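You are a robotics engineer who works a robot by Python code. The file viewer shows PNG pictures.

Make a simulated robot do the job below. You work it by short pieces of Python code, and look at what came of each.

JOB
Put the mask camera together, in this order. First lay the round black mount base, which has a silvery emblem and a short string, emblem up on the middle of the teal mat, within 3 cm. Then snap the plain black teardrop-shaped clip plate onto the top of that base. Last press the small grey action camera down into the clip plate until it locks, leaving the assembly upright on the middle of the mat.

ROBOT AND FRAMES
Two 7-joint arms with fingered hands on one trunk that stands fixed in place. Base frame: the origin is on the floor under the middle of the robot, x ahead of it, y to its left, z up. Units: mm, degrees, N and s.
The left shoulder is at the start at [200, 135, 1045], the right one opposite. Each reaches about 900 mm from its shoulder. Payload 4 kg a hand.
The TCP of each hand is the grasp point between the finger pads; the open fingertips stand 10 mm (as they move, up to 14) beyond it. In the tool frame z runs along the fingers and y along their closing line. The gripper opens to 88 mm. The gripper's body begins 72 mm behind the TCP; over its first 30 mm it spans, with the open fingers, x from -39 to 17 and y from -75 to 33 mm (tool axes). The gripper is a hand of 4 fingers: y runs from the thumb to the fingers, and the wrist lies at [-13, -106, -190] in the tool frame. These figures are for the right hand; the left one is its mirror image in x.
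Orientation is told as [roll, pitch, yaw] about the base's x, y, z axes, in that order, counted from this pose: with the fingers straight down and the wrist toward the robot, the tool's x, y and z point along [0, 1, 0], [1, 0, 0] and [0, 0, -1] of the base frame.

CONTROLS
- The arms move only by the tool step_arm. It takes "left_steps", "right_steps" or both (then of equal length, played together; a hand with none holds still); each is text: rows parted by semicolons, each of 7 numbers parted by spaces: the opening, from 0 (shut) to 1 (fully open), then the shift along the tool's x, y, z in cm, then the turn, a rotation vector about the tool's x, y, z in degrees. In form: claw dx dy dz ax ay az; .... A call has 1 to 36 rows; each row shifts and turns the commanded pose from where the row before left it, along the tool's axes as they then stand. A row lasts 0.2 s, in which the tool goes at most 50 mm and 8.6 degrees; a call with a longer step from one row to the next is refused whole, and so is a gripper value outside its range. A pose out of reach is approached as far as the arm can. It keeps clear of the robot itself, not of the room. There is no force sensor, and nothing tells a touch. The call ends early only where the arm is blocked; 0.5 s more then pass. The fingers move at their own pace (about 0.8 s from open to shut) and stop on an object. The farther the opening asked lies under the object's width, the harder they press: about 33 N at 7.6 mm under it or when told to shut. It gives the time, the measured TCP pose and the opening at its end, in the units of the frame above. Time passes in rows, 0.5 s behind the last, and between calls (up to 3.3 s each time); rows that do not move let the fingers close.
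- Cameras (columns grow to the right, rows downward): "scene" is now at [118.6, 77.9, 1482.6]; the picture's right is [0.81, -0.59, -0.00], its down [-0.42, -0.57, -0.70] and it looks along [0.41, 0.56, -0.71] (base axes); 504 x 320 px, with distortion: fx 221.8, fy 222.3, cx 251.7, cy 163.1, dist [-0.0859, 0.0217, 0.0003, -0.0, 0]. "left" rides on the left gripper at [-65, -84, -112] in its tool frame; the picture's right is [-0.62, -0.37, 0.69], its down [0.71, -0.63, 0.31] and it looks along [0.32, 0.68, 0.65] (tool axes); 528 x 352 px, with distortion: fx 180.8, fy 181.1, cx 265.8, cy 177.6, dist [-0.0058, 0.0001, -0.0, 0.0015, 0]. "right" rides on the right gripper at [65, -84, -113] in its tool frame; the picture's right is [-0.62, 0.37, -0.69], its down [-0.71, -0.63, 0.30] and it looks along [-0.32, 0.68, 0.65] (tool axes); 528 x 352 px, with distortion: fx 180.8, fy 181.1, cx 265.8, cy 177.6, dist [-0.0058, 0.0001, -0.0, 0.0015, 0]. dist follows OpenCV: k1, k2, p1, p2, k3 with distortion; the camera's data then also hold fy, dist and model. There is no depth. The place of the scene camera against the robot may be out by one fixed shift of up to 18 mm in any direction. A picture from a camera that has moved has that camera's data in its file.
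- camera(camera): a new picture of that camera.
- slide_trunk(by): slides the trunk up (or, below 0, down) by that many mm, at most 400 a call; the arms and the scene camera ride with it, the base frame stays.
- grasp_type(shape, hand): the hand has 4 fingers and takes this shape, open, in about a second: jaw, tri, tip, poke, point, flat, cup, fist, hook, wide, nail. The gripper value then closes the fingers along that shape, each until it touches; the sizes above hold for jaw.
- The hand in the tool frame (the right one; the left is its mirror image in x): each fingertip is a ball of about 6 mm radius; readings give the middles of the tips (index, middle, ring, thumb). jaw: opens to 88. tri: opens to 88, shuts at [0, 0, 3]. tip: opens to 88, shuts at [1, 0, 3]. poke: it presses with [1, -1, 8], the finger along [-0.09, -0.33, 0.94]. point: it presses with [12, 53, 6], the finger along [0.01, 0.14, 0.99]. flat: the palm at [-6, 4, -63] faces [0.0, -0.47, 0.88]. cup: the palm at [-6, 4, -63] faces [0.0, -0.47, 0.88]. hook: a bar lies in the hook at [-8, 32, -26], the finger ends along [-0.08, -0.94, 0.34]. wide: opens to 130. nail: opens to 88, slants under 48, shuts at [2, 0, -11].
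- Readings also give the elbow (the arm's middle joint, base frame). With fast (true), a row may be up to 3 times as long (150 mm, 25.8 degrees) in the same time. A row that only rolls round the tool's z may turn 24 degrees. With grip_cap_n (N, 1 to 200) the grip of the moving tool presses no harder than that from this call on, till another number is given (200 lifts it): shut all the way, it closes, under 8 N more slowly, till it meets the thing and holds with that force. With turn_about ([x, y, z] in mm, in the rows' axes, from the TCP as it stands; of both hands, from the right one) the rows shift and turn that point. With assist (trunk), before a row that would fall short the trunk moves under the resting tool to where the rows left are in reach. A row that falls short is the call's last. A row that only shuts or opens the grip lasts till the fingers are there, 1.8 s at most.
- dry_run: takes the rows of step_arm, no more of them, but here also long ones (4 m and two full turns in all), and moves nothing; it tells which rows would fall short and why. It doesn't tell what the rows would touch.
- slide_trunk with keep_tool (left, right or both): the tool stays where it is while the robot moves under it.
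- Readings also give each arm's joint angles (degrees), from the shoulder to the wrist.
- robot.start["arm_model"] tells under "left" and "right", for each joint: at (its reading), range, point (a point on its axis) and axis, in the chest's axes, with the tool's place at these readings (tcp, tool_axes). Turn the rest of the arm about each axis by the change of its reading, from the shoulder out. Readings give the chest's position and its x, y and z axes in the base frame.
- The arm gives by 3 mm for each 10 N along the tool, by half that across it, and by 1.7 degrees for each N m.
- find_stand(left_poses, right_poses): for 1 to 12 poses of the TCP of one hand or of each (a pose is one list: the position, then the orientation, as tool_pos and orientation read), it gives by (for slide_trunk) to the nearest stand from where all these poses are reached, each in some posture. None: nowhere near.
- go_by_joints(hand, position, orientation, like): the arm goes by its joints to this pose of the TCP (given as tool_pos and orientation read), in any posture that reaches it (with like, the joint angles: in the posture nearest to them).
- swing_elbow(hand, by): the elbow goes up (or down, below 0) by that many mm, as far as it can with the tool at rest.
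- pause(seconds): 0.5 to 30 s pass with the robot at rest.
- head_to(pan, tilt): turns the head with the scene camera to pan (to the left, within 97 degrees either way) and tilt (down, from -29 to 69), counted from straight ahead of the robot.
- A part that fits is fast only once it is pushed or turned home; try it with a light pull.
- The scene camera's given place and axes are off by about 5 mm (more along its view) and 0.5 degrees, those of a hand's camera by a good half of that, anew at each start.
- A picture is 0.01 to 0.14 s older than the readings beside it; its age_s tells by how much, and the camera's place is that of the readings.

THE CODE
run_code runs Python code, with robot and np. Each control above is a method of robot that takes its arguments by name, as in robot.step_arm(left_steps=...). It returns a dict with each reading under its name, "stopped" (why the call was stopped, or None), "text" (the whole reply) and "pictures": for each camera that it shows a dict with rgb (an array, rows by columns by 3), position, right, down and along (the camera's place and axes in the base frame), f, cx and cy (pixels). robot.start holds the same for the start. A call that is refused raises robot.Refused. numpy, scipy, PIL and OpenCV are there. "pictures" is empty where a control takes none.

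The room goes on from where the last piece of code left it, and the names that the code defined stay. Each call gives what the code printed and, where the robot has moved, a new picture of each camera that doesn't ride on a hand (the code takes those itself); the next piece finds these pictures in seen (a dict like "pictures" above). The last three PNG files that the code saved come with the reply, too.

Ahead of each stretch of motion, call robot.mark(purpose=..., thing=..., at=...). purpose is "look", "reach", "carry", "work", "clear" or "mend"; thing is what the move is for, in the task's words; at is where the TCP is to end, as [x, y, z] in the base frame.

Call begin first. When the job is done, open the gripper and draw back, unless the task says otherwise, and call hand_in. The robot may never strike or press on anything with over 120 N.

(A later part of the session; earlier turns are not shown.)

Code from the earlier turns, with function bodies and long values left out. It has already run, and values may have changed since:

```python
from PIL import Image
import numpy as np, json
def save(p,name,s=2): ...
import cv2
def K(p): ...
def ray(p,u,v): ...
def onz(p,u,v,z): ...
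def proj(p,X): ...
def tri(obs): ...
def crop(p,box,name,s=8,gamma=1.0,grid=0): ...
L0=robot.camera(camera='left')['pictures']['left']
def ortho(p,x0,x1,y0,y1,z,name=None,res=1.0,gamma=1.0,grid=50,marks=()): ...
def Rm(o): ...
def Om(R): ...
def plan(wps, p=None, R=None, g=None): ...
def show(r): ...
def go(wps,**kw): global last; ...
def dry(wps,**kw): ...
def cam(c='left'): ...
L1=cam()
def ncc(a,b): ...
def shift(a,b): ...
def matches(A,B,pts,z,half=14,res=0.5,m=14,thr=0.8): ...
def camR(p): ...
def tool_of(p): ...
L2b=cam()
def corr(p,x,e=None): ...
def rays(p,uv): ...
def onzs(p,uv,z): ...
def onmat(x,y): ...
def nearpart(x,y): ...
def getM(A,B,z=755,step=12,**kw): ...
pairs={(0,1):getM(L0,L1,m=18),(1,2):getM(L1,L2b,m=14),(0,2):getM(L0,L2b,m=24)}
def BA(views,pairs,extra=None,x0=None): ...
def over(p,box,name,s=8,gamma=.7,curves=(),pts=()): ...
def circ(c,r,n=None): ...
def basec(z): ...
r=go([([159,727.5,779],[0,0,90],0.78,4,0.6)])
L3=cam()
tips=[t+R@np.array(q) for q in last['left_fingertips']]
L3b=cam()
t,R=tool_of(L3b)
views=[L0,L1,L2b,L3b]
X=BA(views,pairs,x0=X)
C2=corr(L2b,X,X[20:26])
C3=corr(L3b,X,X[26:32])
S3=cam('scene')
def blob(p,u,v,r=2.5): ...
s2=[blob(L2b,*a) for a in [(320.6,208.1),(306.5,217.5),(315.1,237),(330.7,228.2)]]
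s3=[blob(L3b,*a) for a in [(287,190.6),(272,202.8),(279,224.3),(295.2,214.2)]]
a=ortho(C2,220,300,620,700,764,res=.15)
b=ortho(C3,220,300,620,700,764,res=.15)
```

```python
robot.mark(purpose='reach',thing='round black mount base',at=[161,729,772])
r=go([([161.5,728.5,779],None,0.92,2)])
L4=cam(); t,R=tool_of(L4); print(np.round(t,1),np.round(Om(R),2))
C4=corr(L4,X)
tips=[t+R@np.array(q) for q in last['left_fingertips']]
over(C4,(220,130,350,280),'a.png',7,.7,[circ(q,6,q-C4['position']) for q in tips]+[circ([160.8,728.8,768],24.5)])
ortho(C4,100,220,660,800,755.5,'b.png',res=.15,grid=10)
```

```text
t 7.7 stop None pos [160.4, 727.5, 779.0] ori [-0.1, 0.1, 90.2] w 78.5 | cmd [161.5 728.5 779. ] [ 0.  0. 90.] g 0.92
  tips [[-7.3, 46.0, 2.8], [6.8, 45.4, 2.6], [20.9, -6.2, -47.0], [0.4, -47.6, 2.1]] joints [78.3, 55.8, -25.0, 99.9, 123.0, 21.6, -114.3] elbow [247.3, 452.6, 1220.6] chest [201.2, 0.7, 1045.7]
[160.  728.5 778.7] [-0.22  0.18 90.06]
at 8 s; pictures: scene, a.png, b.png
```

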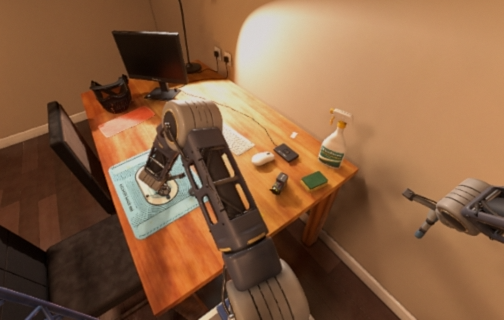

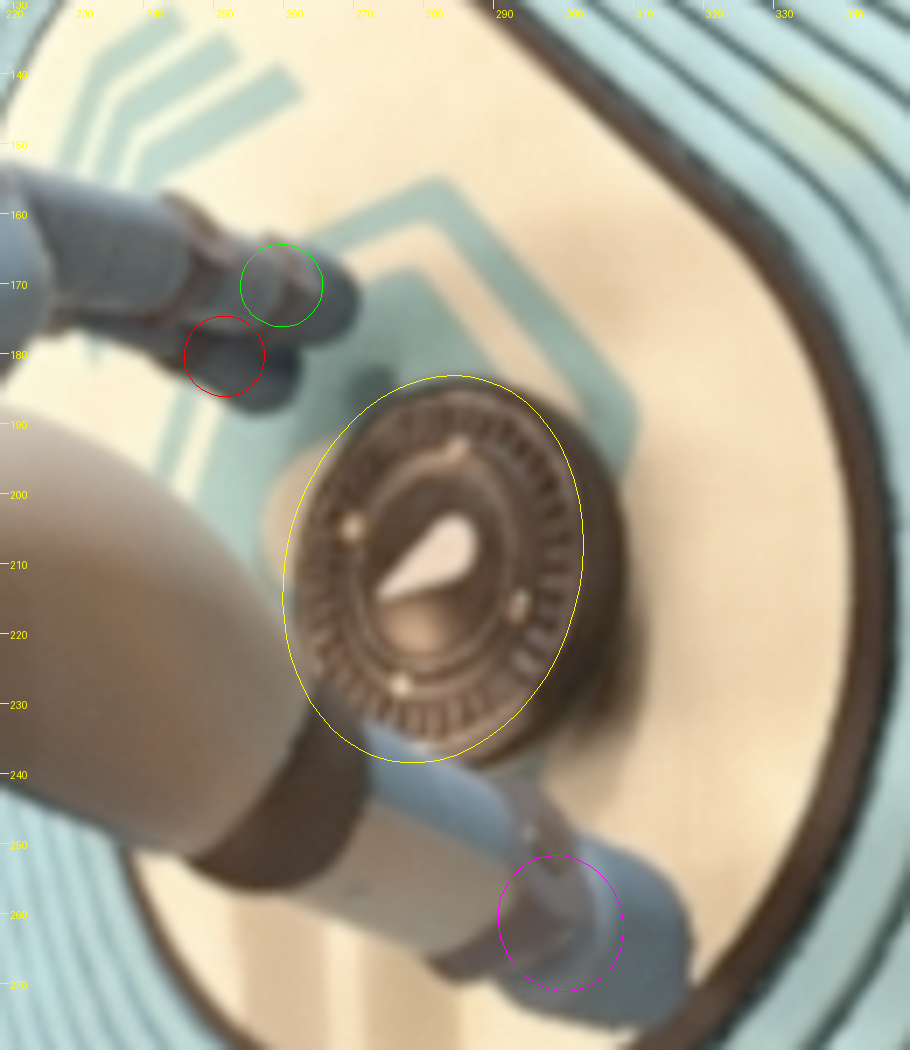

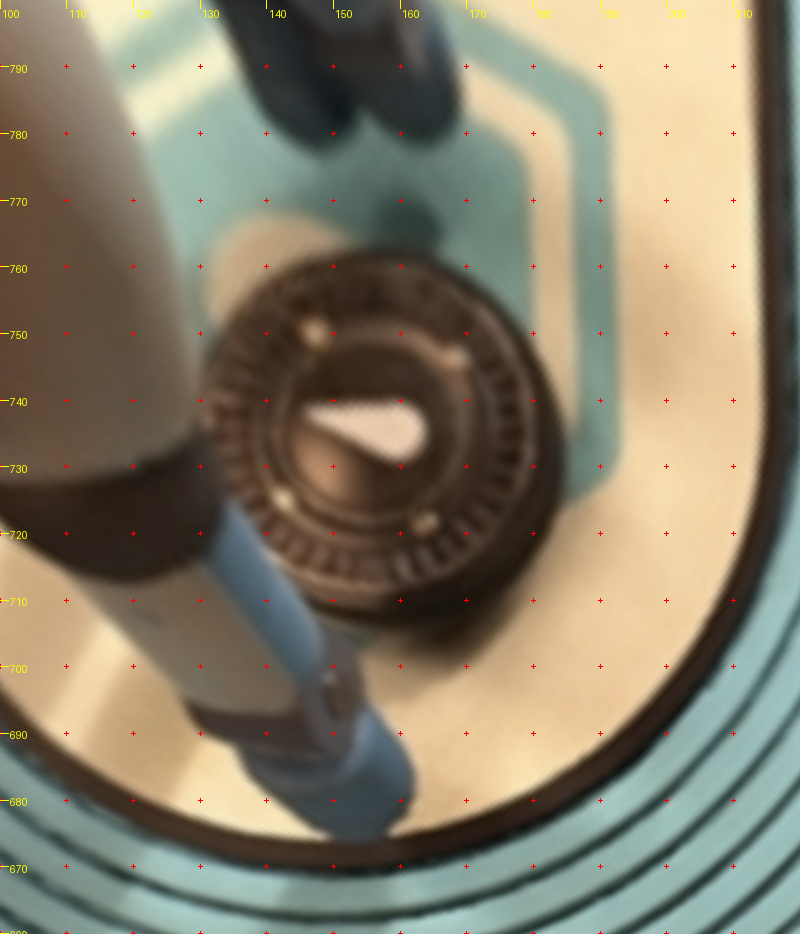

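```python
s4=[blob(L4,*a) for a in [(285,193.5),(270,205),(277,227.3),(293.6,216)]]
P=onzs(C4,s4,768); print(P.mean(0),np.linalg.norm(P-P.mean(0),axis=1))
bc=P.mean(0)
robot.mark(purpose='reach',thing='round black mount base',at=[round(bc[0]),round(bc[1]),772])
r=go([([bc[0]+1.3,bc[1],772.5],None,0.92,2),(None,None,0.0,1),(None,None,0.0,1)],grip_cap_n=7)
L5=cam(); t,R=tool_of(L5); print(np.round(t,1),np.round(Om(R),2))
C5=corr(L5,X)
tips=[t+R@np.array(q) for q in last['left_fingertips']]
over(C5,(220,130,350,280),'a.png',7,.7,[circ(q,6,q-C5['position']) for q in tips]+[circ(bc,24)])
```

```text
[161.81537456 727.10853331 768.        ] [14.77951068 14.94100247 15.23214564 15.02528053]
t 9.9 stop None pos [161.6, 726.1, 773.7] ori [-0.1, -0.2, 90.2] w 52.0 | cmd [163.1 727.1 772.5] [ 0.  0. 90.] g 0.00
  tips [[-7.2, 31.9, 3.0], [7.3, 35.9, 3.4], [20.9, -6.2, -47.0], [-0.3, -31.7, 2.3]] joints [77.4, 56.7, -25.9, 99.9, 124.9, 22.5, -115.3] elbow [254.4, 448.9, 1215.8] chest [201.2, 0.7, 1045.7]
[161.8 727.9 773.5] [-0.24 -0.15 90.1 ]
at 10 s; pictures: scene, a.png
```

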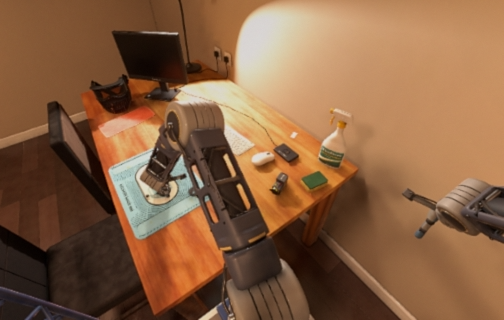

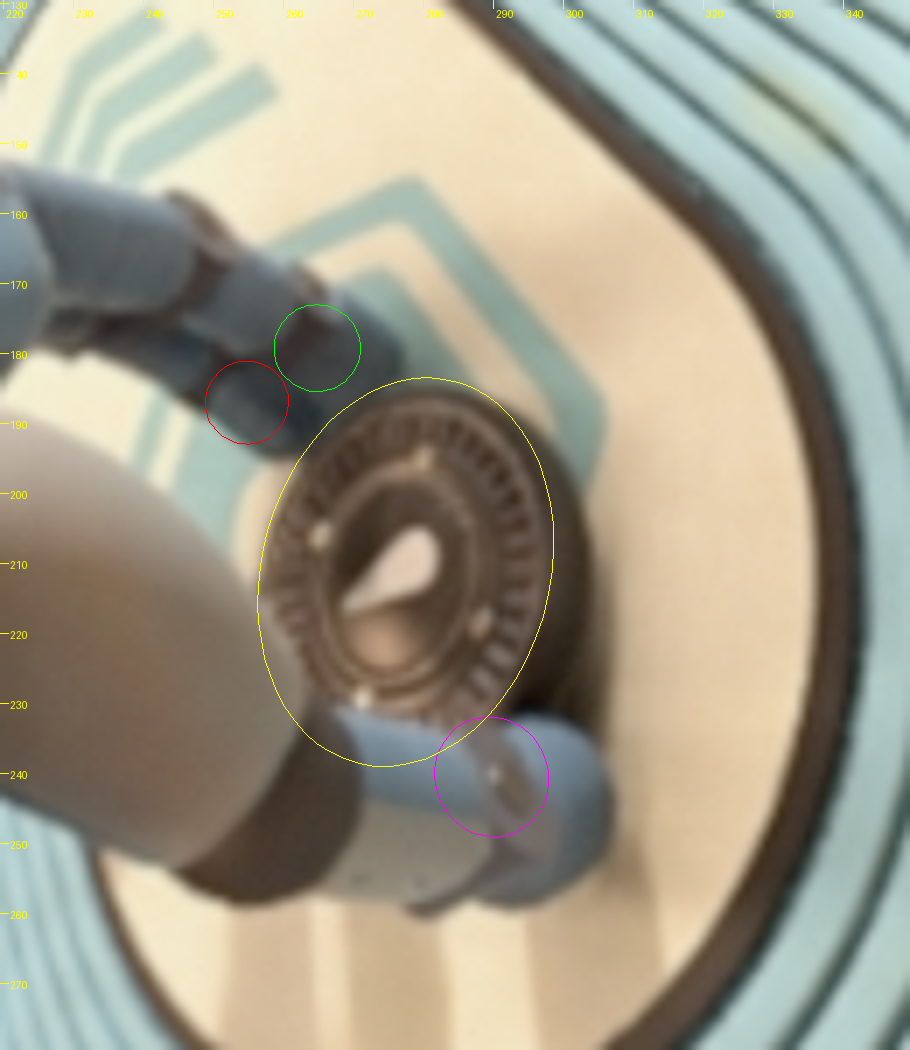

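```python
C1=corr(L1,X,X[14:20])
ortho(C1,-40,340,560,1060,755.5,'b.png',0.5,grid=20)
ortho(C2,-40,340,560,1060,755.5,'c.png',0.5,grid=20)
robot.mark(purpose='carry',thing='round black mount base',at=[147,805,774])
r=go([([162,733,790],None,0.0,2,0.5)])
L6=cam(); t,R=tool_of(L6); print(np.round(t,1),np.round(Om(R),2))
C6=corr(L6,X)
tips=[t+R@np.array(q) for q in last['left_fingertips']]
over(C6,(220,130,350,280),'a.png',7,.7,[circ(q,6,q-C6['position']) for q in tips])
```

```text
t 10.8 stop None pos [160.3, 732.2, 791.4] ori [0.0, -0.1, 90.2] w 47.6 | cmd [162. 733. 790.] [ 0.  0. 90.] g 0.00
  tips [[-6.1, 30.2, 3.7], [8.0, 32.6, 3.6], [21.1, -6.8, -51.0], [0.3, -28.2, 1.8]] joints [79.7, 53.8, -23.0, 99.4, 119.7, 19.3, -112.6] elbow [238.5, 439.0, 1227.0] chest [201.5, 0.9, 1044.6]
[159.8 734.3 791.1] [-8.000e-02  7.000e-02  9.003e+01]
at 11 s; pictures: scene, b.png, c.png, a.png
```

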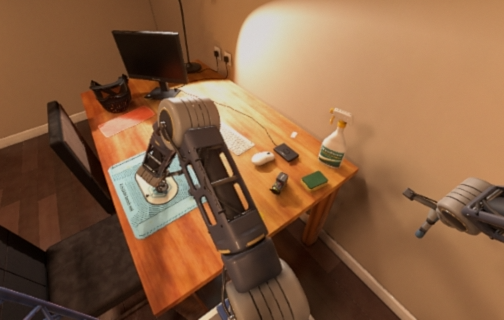

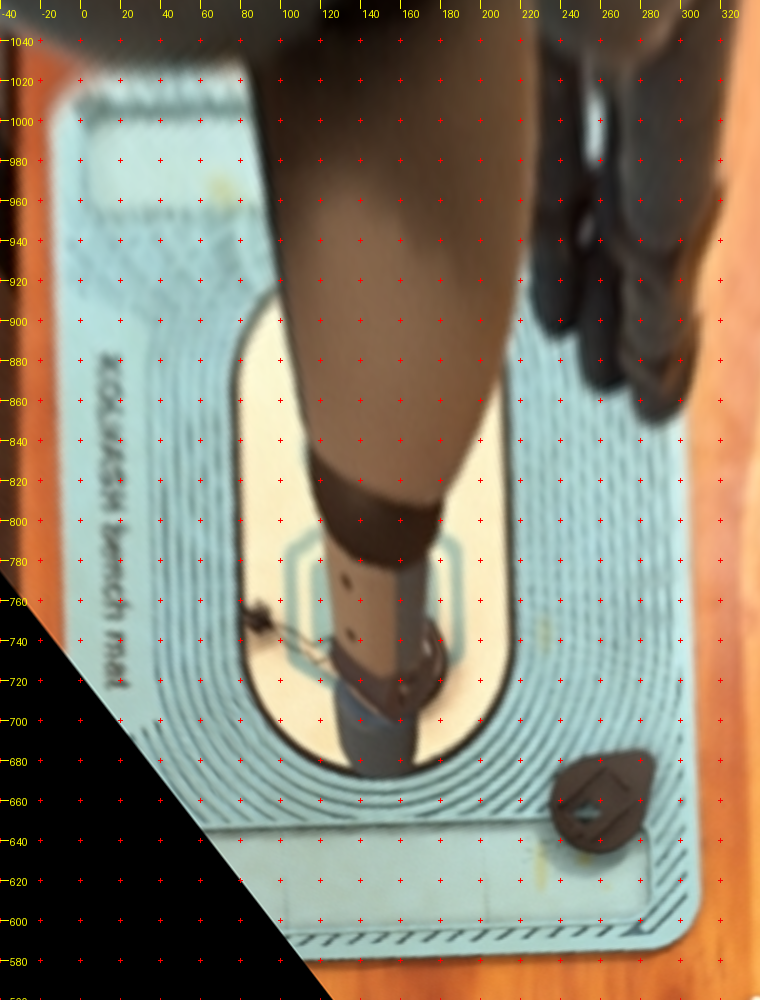

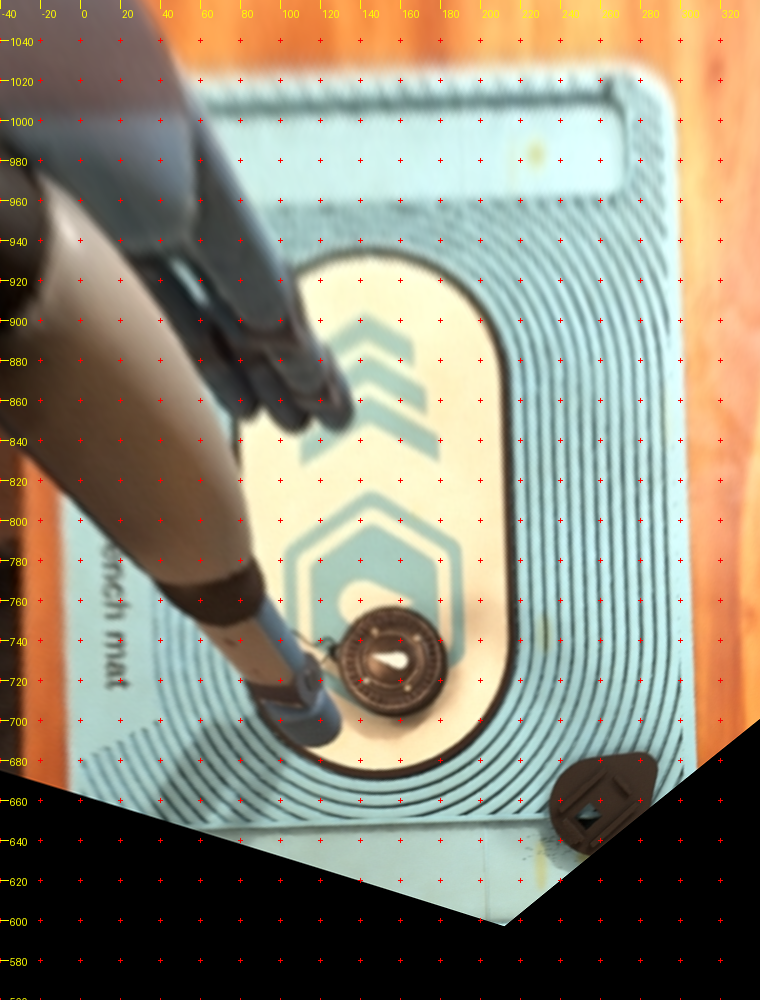

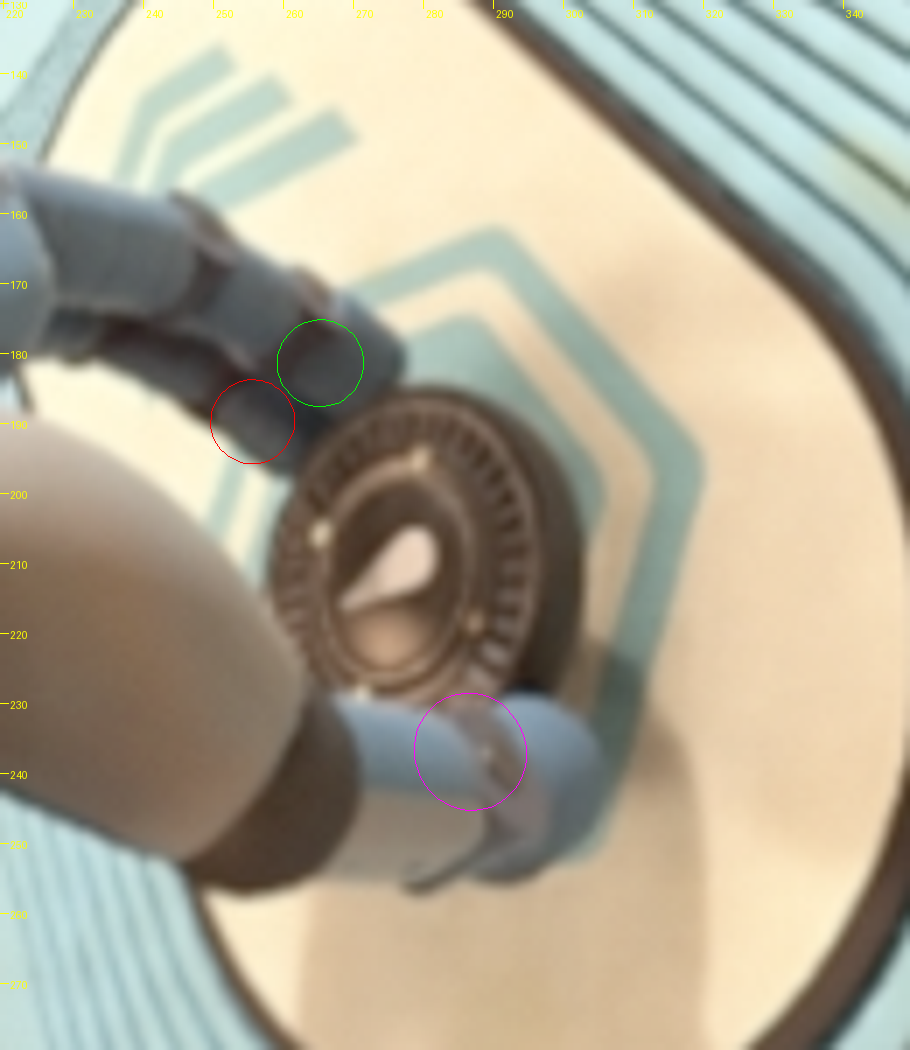

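```python
r=go([([151,790,790],None,0.0,3,0.0),([148.5,803.5,783],None,0.0,1),([148.5,803.5,773],None,0.0,2,0.5)])
L7=cam(); t,R=tool_of(L7); print(np.round(t,1),np.round(Om(R),2))
C7=corr(L7,X)
over(C7,(200,110,370,290),'a.png',6,.7,[circ([147,804,768],24)])
ortho(C7,60,240,700,900,755.5,'b.png',res=.2,grid=20)
```

```text
t 12.4 stop None pos [145.7, 802.9, 774.0] ori [0.0, -0.1, 90.2] w 47.4 | cmd [148.5 803.5 773. ] [ 0.  0. 90.] g 0.00
  tips [[-6.5, 30.0, 3.3], [8.2, 31.6, 3.0], [20.8, -4.1, -54.7], [0.3, -28.2, 1.8]] joints [88.4, 61.8, -14.0, 79.6, 84.1, 12.8, -80.3] elbow [200.6, 467.3, 1183.2] chest [201.5, 1.0, 1044.3]
[146.3 804.6 774.5] [-6.000e-02 -4.000e-02  9.008e+01]
at 12 s; pictures: scene, a.png, b.png
```

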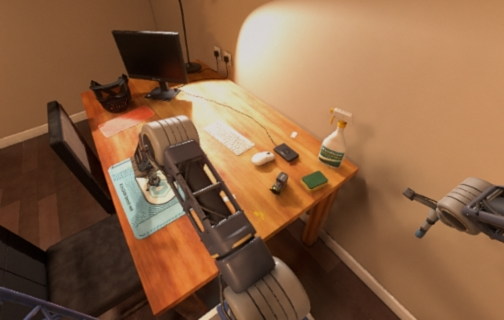

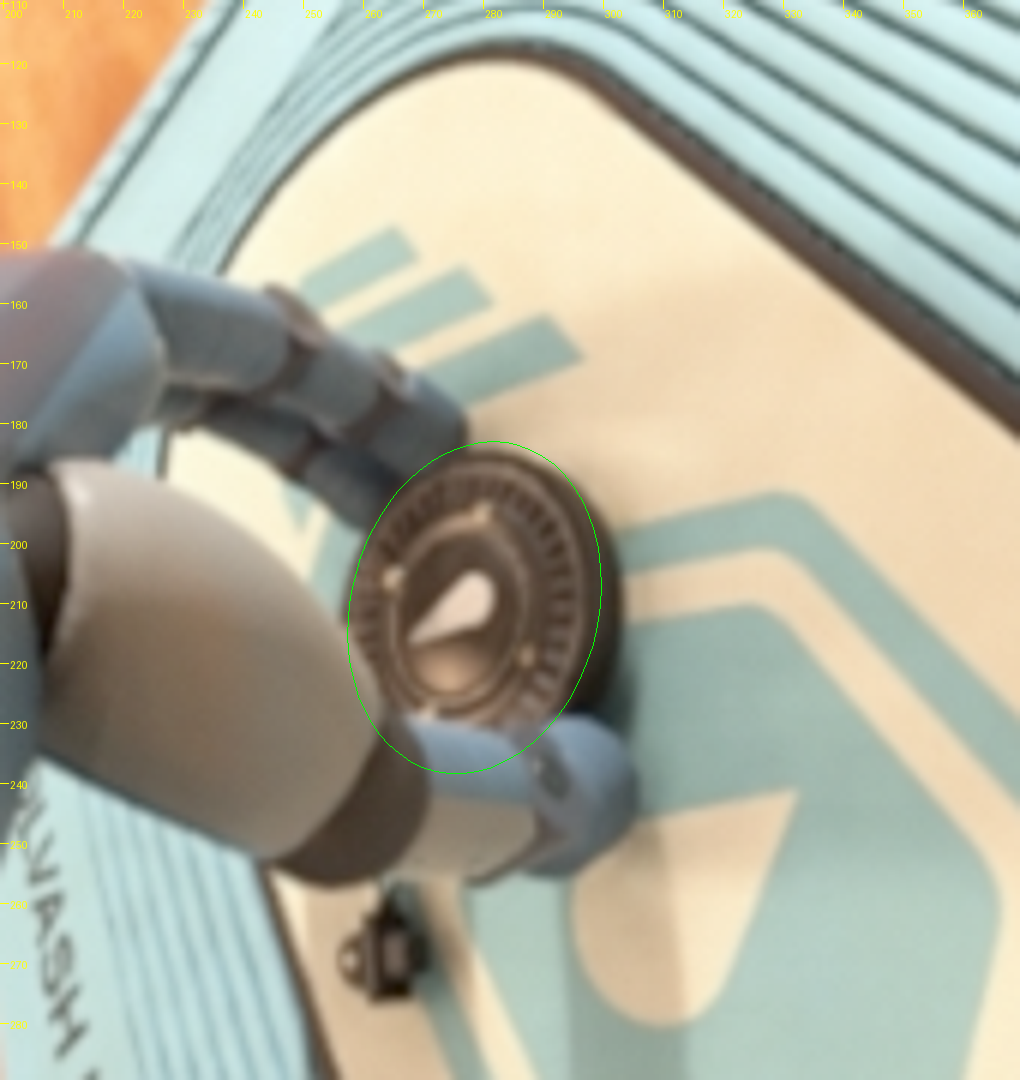

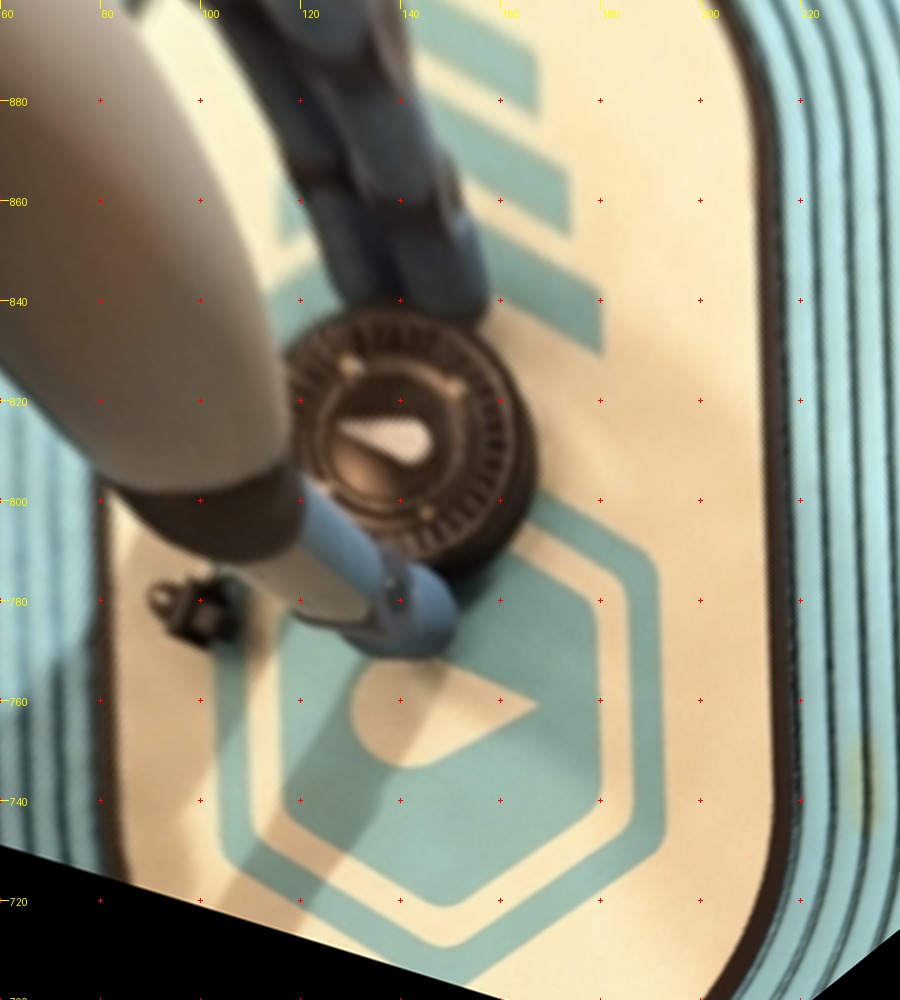

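```python
# clip plate outline in several views
def platemask(p,z):
    a=ortho(p,220,300,620,700,z,res=.2).astype(float); g=a.mean(2)
    return a
for z in (758,761,764,767,770):
    a=ortho(C2,236,276,636,680,z,res=.2);b=ortho(C3,236,276,636,680,z,res=.2);c=ortho(C1,236,276,636,680,z,res=.2);d=ortho(C4,236,276,636,680,z,res=.2)
    print(z,shift(a,b),shift(a,c),shift(a,d))
ortho(C1,220,300,620,700,764,'a.png',res=.1,gamma=.6,grid=10)
ortho(C2,220,300,620,700,764,'b.png',res=.1,gamma=.55,grid=10)
for yaw in (-60,-40,-20,0,30,120,150,180,200,220):
    wp=[([147,804,830],None,None,1),([147,804,830],[0,0,(90+yaw)/2],None,1),([147,804,830],[0,0,yaw],None,1),([147,804,790],None,None,1)]
    txt=plan(wp)[0]; print(yaw,robot.dry_run(left_steps=txt)['text'].split('\n')[0][:250])
```

```text
758 (0.822, (-1, 1)) (0.655, (-6, -3)) (0.857, (-2, -6))
761 (0.827, (-1, 1)) (0.745, (-5, -9)) (0.863, (-2, -7))
764 (0.831, (0, 0)) (0.813, (-5, -12)) (0.867, (-2, -7))
767 (0.835, (0, -1)) (0.829, (-8, -12)) (0.871, (-1, -9))
770 (0.837, (0, -2)) (0.806, (-11, -12)) (0.875, (-1, -10))
-60 left hand would fall short: row 3, 4 (row 3: the arm is stretched; short by 2.0 mm and 67.0 degrees; no clear posture reaches the last pose from here; with assist the robot looks for a place from which the rows are in reach)
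-40 left hand would fall short: row 3, 4 (row 3: the arm is stretched; short by 1.0 mm and 48.0 degrees; no clear posture reaches the last pose from here; with assist the robot looks for a place from which the rows are in reach)
-20 left hand would fall short: row 3, 4 (row 3: the arm is stretched; short by 2.0 mm and 28.0 degrees; no clear posture reaches the last pose from here; it does with the tool turned by [27.0, 13.0, 0.0] degrees about the base axes; with assist the robo
0 left hand would fall short: row 3, 4 (row 3: the arm is stretched; short by 2.0 mm and 7.0 degrees; no clear posture reaches the last pose from here; it does with the tool turned by [21.0, 21.0, 0.0] degrees about the base axes; with assist the robot
30 every row is in reach
120 every row is in reach
150 every row is in reach
180 every row is in reach
200 left hand would fall short: row 3, 4 (row 3: the arm is stretched; short by 3.0 mm and 4.0 degrees; no clear posture reaches the last pose from here; it does with the tool turned by [28.0, 10.0, 0.0] degrees about the base axes; with assist the robot
220 left hand would fall short: row 3, 4 (row 3: the arm is stretched; short by 2.0 mm and 24.0 degrees; no clear posture reaches the last pose from here; it does with the tool turned by [30.0, -3.0, 0.0] degrees about the base axes; with assist the robo
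at 12 s; pictures: scene, a.png, b.png
```

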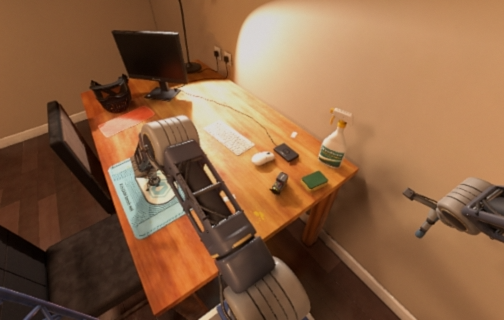

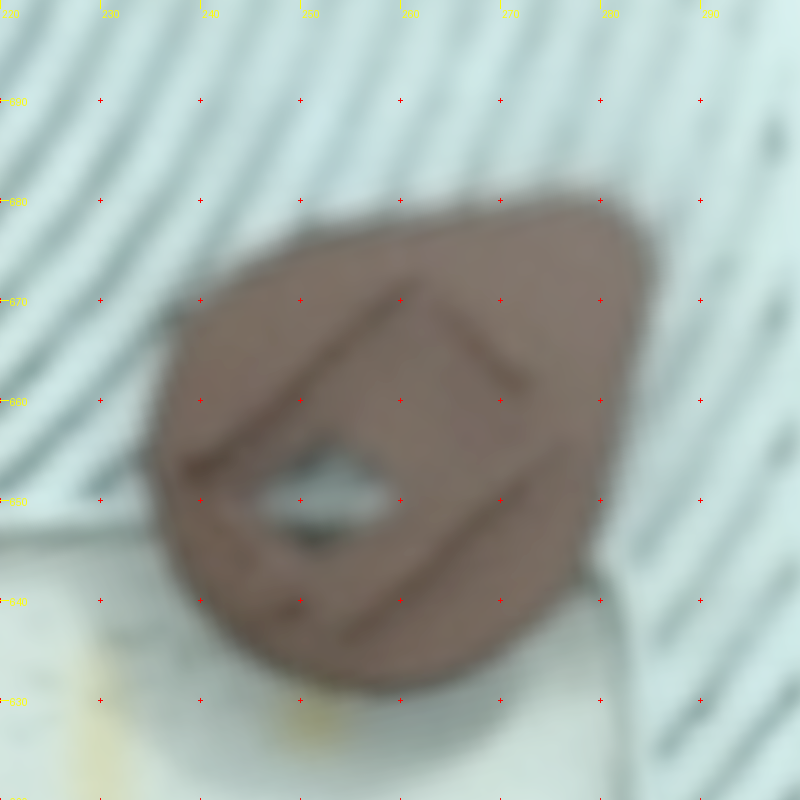

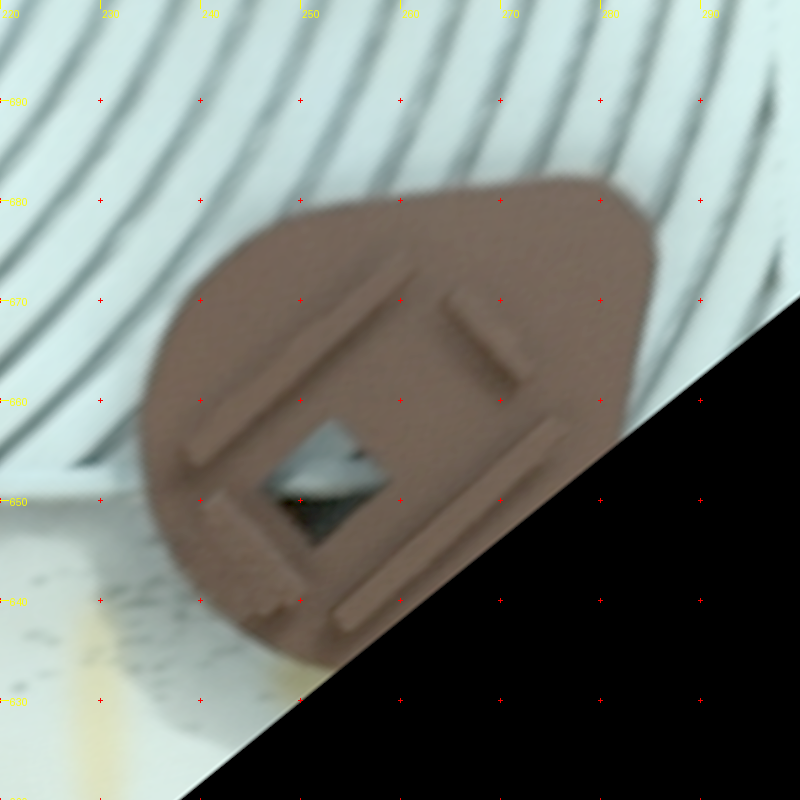

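```python
robot.mark(purpose='clear',thing='round black mount base',at=[156,794,812])
r=go([(None,None,0.88,1),([148.5,803.5,793],None,0.88,1),([158,791,812],[0,0,95],0.88,2)])
L8=cam(); t,R=tool_of(L8); print(np.round(t,1),np.round(Om(R),2))
C8=corr(L8,X)
ortho(C8,90,200,750,860,768,'a.png',res=.12,gamma=.7,grid=10)
save(L8,'b.png')
```

```text
t 14.3 stop None pos [155.9, 789.9, 811.8] ori [0.0, -0.2, 95.3] w 78.1 | cmd [158. 791. 812.] [ 0.  0. 95.] g 0.88
  tips [[-8.3, 44.0, 4.0], [7.4, 44.4, 4.2], [21.2, -6.0, -47.3], [1.1, -44.5, 1.3]] joints [82.8, 56.4, -19.2, 85.0, 80.2, 12.0, -69.1] elbow [227.9, 453.5, 1219.0] chest [201.5, 1.0, 1044.2]
[155.3 791.3 812. ] [-6.000e-02 -4.000e-02  9.513e+01]
at 14 s; pictures: scene, a.png, b.png
```

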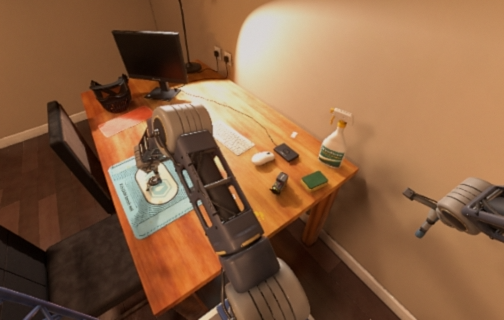

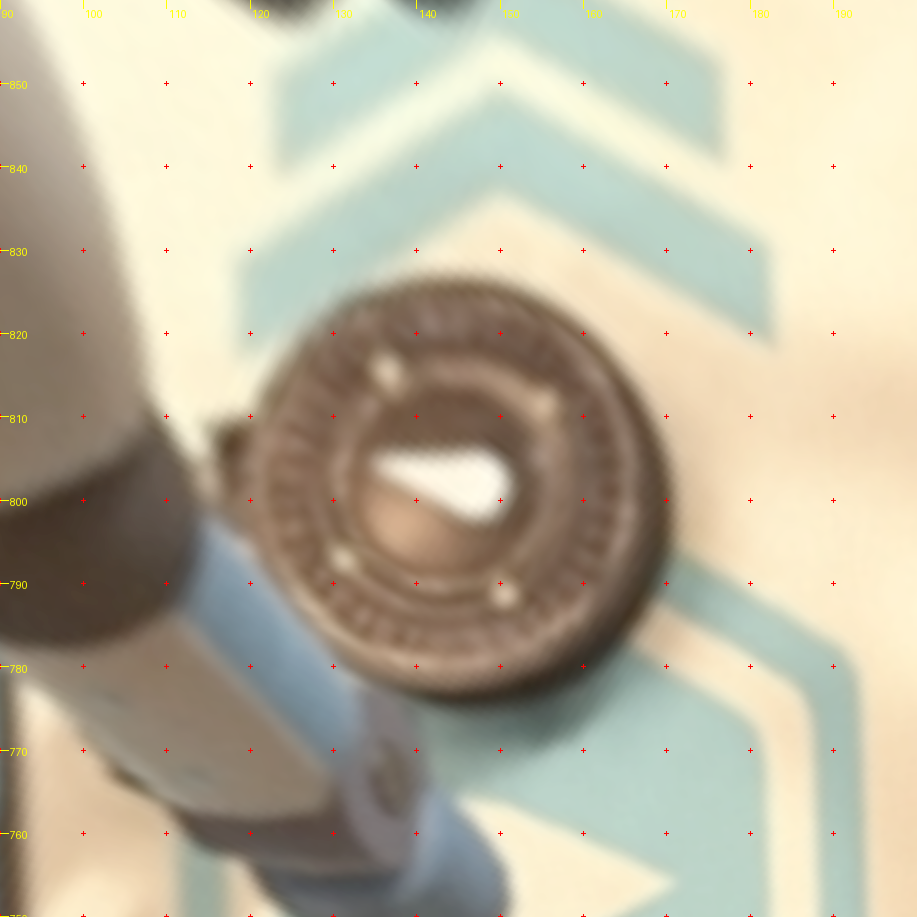

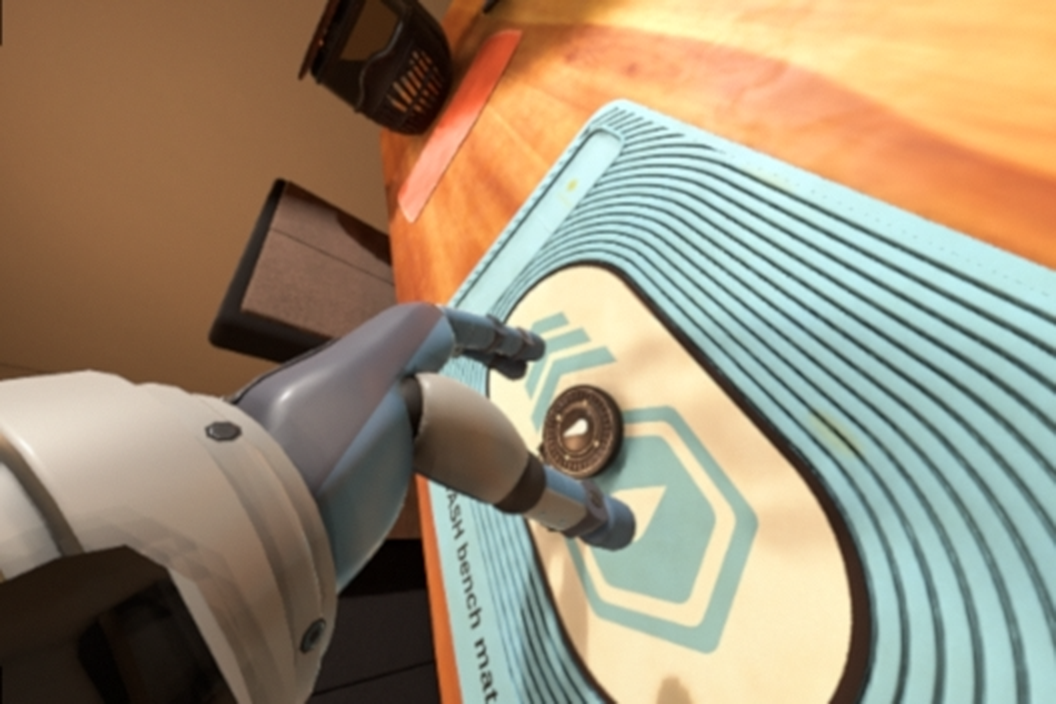

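```python
wp=[([257,657,800],[0,0,133],0.88,7,0.5)]
dry(wp+[([257,657,770],None,0.88,2)])
robot.mark(purpose='reach',thing='black teardrop-shaped clip plate',at=[257,657,772])
r=go(wp)
L9=cam(); t,R=tool_of(L9); print(np.round(t,1),np.round(Om(R),2))
C9=corr(L9,X)
ortho(C9,220,300,620,700,761,'a.png',res=.1,gamma=.6,grid=10)
u,v=proj(C9,[259,659,760])[0]; crop(L9,(int(u)-45,int(v)-45,int(u)+45,int(v)+45),'c.png',11,.55)
save(L9,'b.png')
```

```text
every row is in reach
left fingertips at the last pose, as now bent (base frame): [[231.0, 694.0, 766.0], [219.0, 684.0, 766.0], [244.0, 637.0, 817.0], [286.0, 623.0, 768.0]]
t 16.1 stop None pos [255.5, 655.3, 799.0] ori [0.1, -0.3, 133.2] w 78.1 | cmd [257. 657. 800.] [  0.   0. 133.] g 0.88
  tips [[-8.3, 44.0, 4.0], [7.4, 44.4, 4.2], [21.2, -6.0, -47.3], [1.1, -44.5, 1.3]] joints [49.2, 52.2, -33.5, 109.9, 129.8, -9.9, -65.6] elbow [379.0, 375.7, 1242.0] chest [201.7, 0.9, 1045.0]
[256.  656.3 800.3] [ 4.0000e-02 -1.4000e-01  1.3309e+02]
at 16 s; pictures: scene, a.png, c.png, b.png
```

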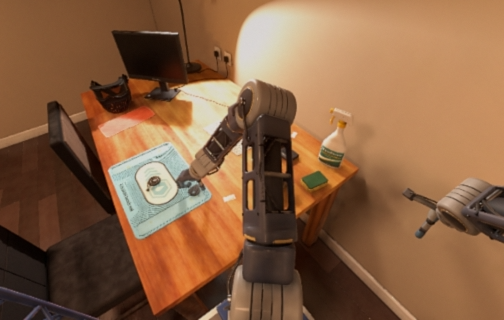

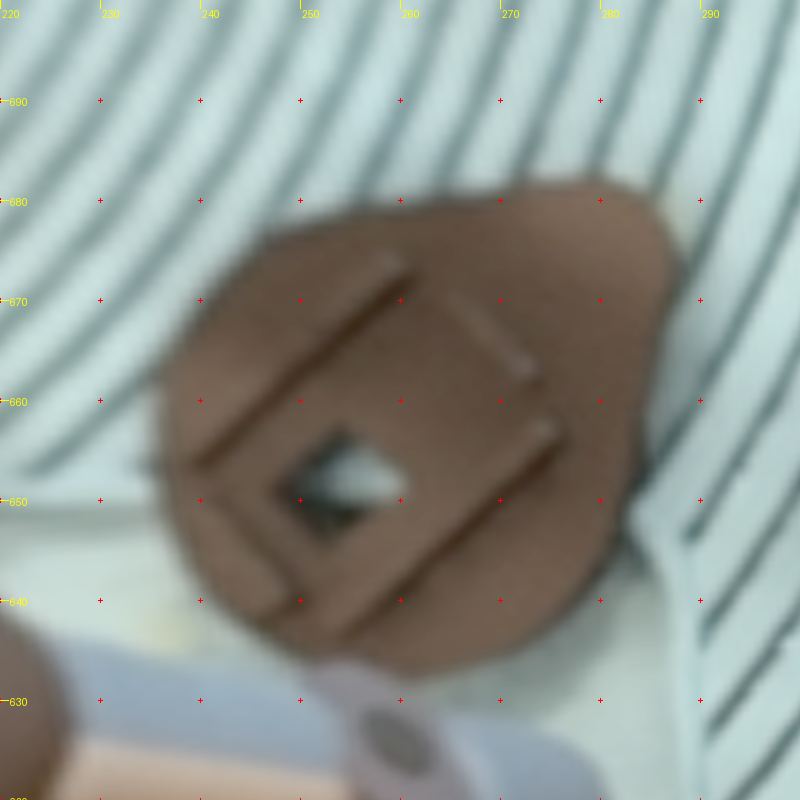

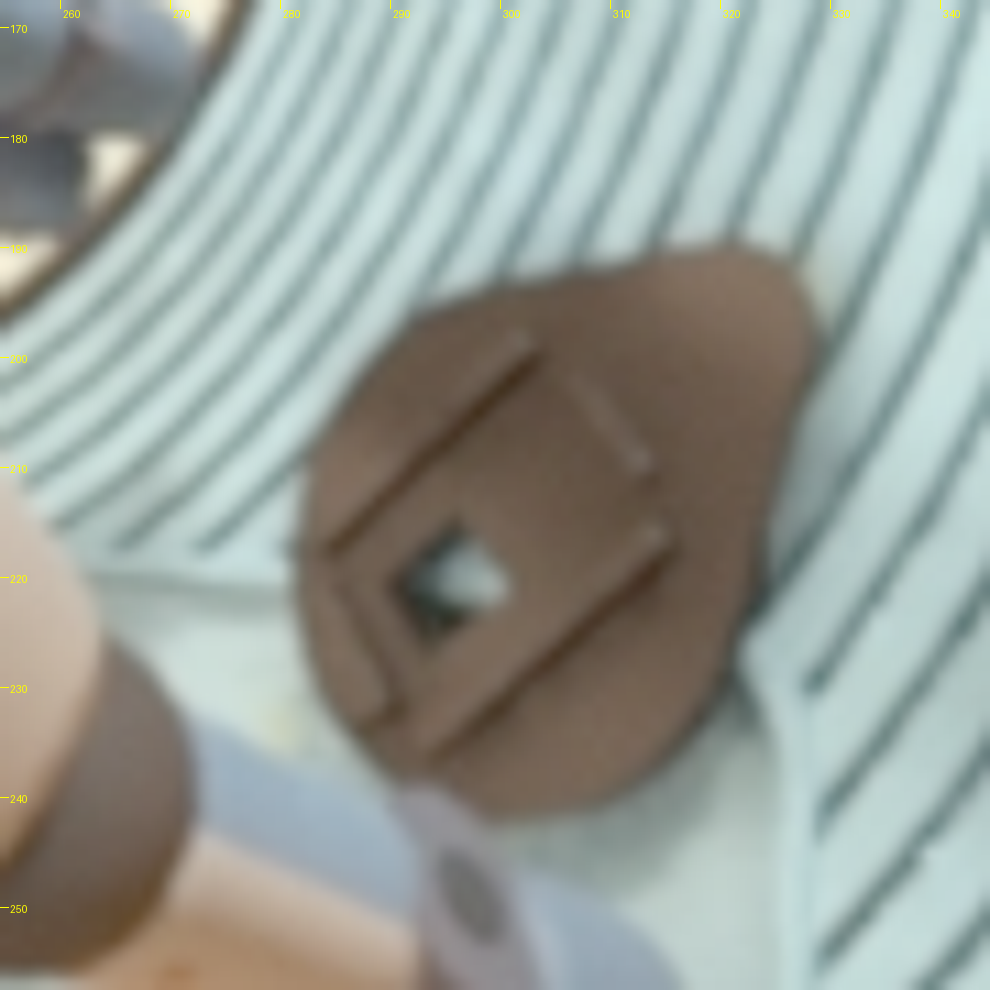

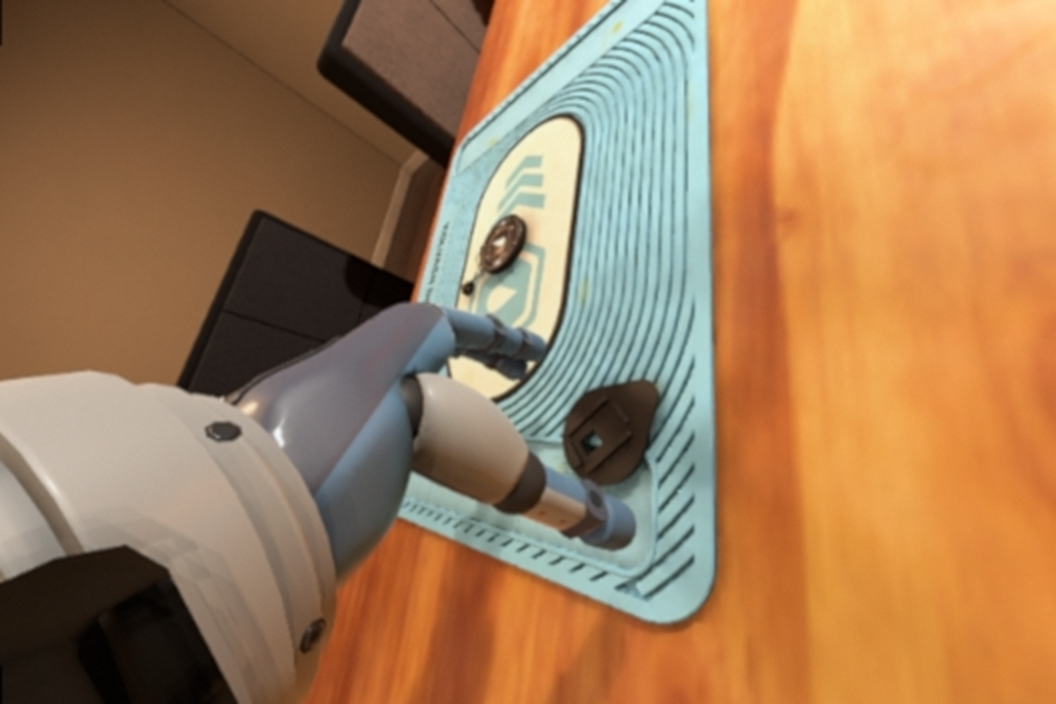

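```python
def getM(A,B,z=755.5,step=12,excl=(),**kw):
    A_,B_=corr(A,X),corr(B,X)
    pts=[(x,y) for x in range(-20,560,step) for y in range(500,1060,step) if not nearpart(x,y) and np.hypot(x-143,y-802)>50 and np.hypot(x-100,y-770)>35]
    return matches(A_,B_,pts,z,**kw)
L9=cam()
views=[L0,L1,L2b,L3b,L8,L9]
for k in [(2,4),(3,4),(1,5),(2,5),(3,5),(4,5),(0,5)]: pairs[k]=getM(views[k[0]],views[k[1]],m=8)
print({k:len(v) for k,v in pairs.items()})
X=BA(views,pairs,x0=X)
CV=[corr(v,X,X[8+6*i:14+6*i]) for i,v in enumerate(views)]
C1,C2,C3,C8,C9=CV[1:]
def orow(ps,box,z,res,gamma=.55):
    return ((np.hstack([ortho(p,*box,z,res=res) for p in ps])/255.)**gamma*255).astype(np.uint8)
im=np.vstack([orow([C2,C3,C9],(225,295,622,692),z,.175) for z in (759,762,765)])
im[::57,::57]=[255,0,0]
Image.fromarray(im).save('a.png')
crop(L3b,(415,115,528,255),'b.png',8,.5)
```

```text
{(0, 1): 173, (1, 2): 44, (0, 2): 14, (2, 3): 120, (1, 3): 22, (2, 4): 108, (3, 4): 98, (1, 5): 58, (2, 5): 28, (3, 5): 36, (4, 5): 32, (0, 5): 23}
cost 181.56107939297422 x [-1.7500e+00 -3.5800e+00  1.8000e-01  2.0000e-02 -2.3000e-01  9.0000e-02
  7.5347e+02  7.5593e+02] sd [0.32 0.32 2.   0.05 0.04 0.1  2.02 2.02]
[[ 0.02  0.1   0.06  0.04 -0.02  0.06]
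 [-0.02  0.06 -0.02 -0.    0.02 -0.06]
 [ 0.3  -0.58  0.04 -0.05 -0.02 -0.06]
 [-0.44 -0.2   0.3  -0.03 -0.03  0.04]
 [ 0.28  0.48  0.3   0.07 -0.01 -0.05]
 [-0.13  0.16 -0.67 -0.    0.    0.06]]
at 16 s; pictures: a.png, b.png
```

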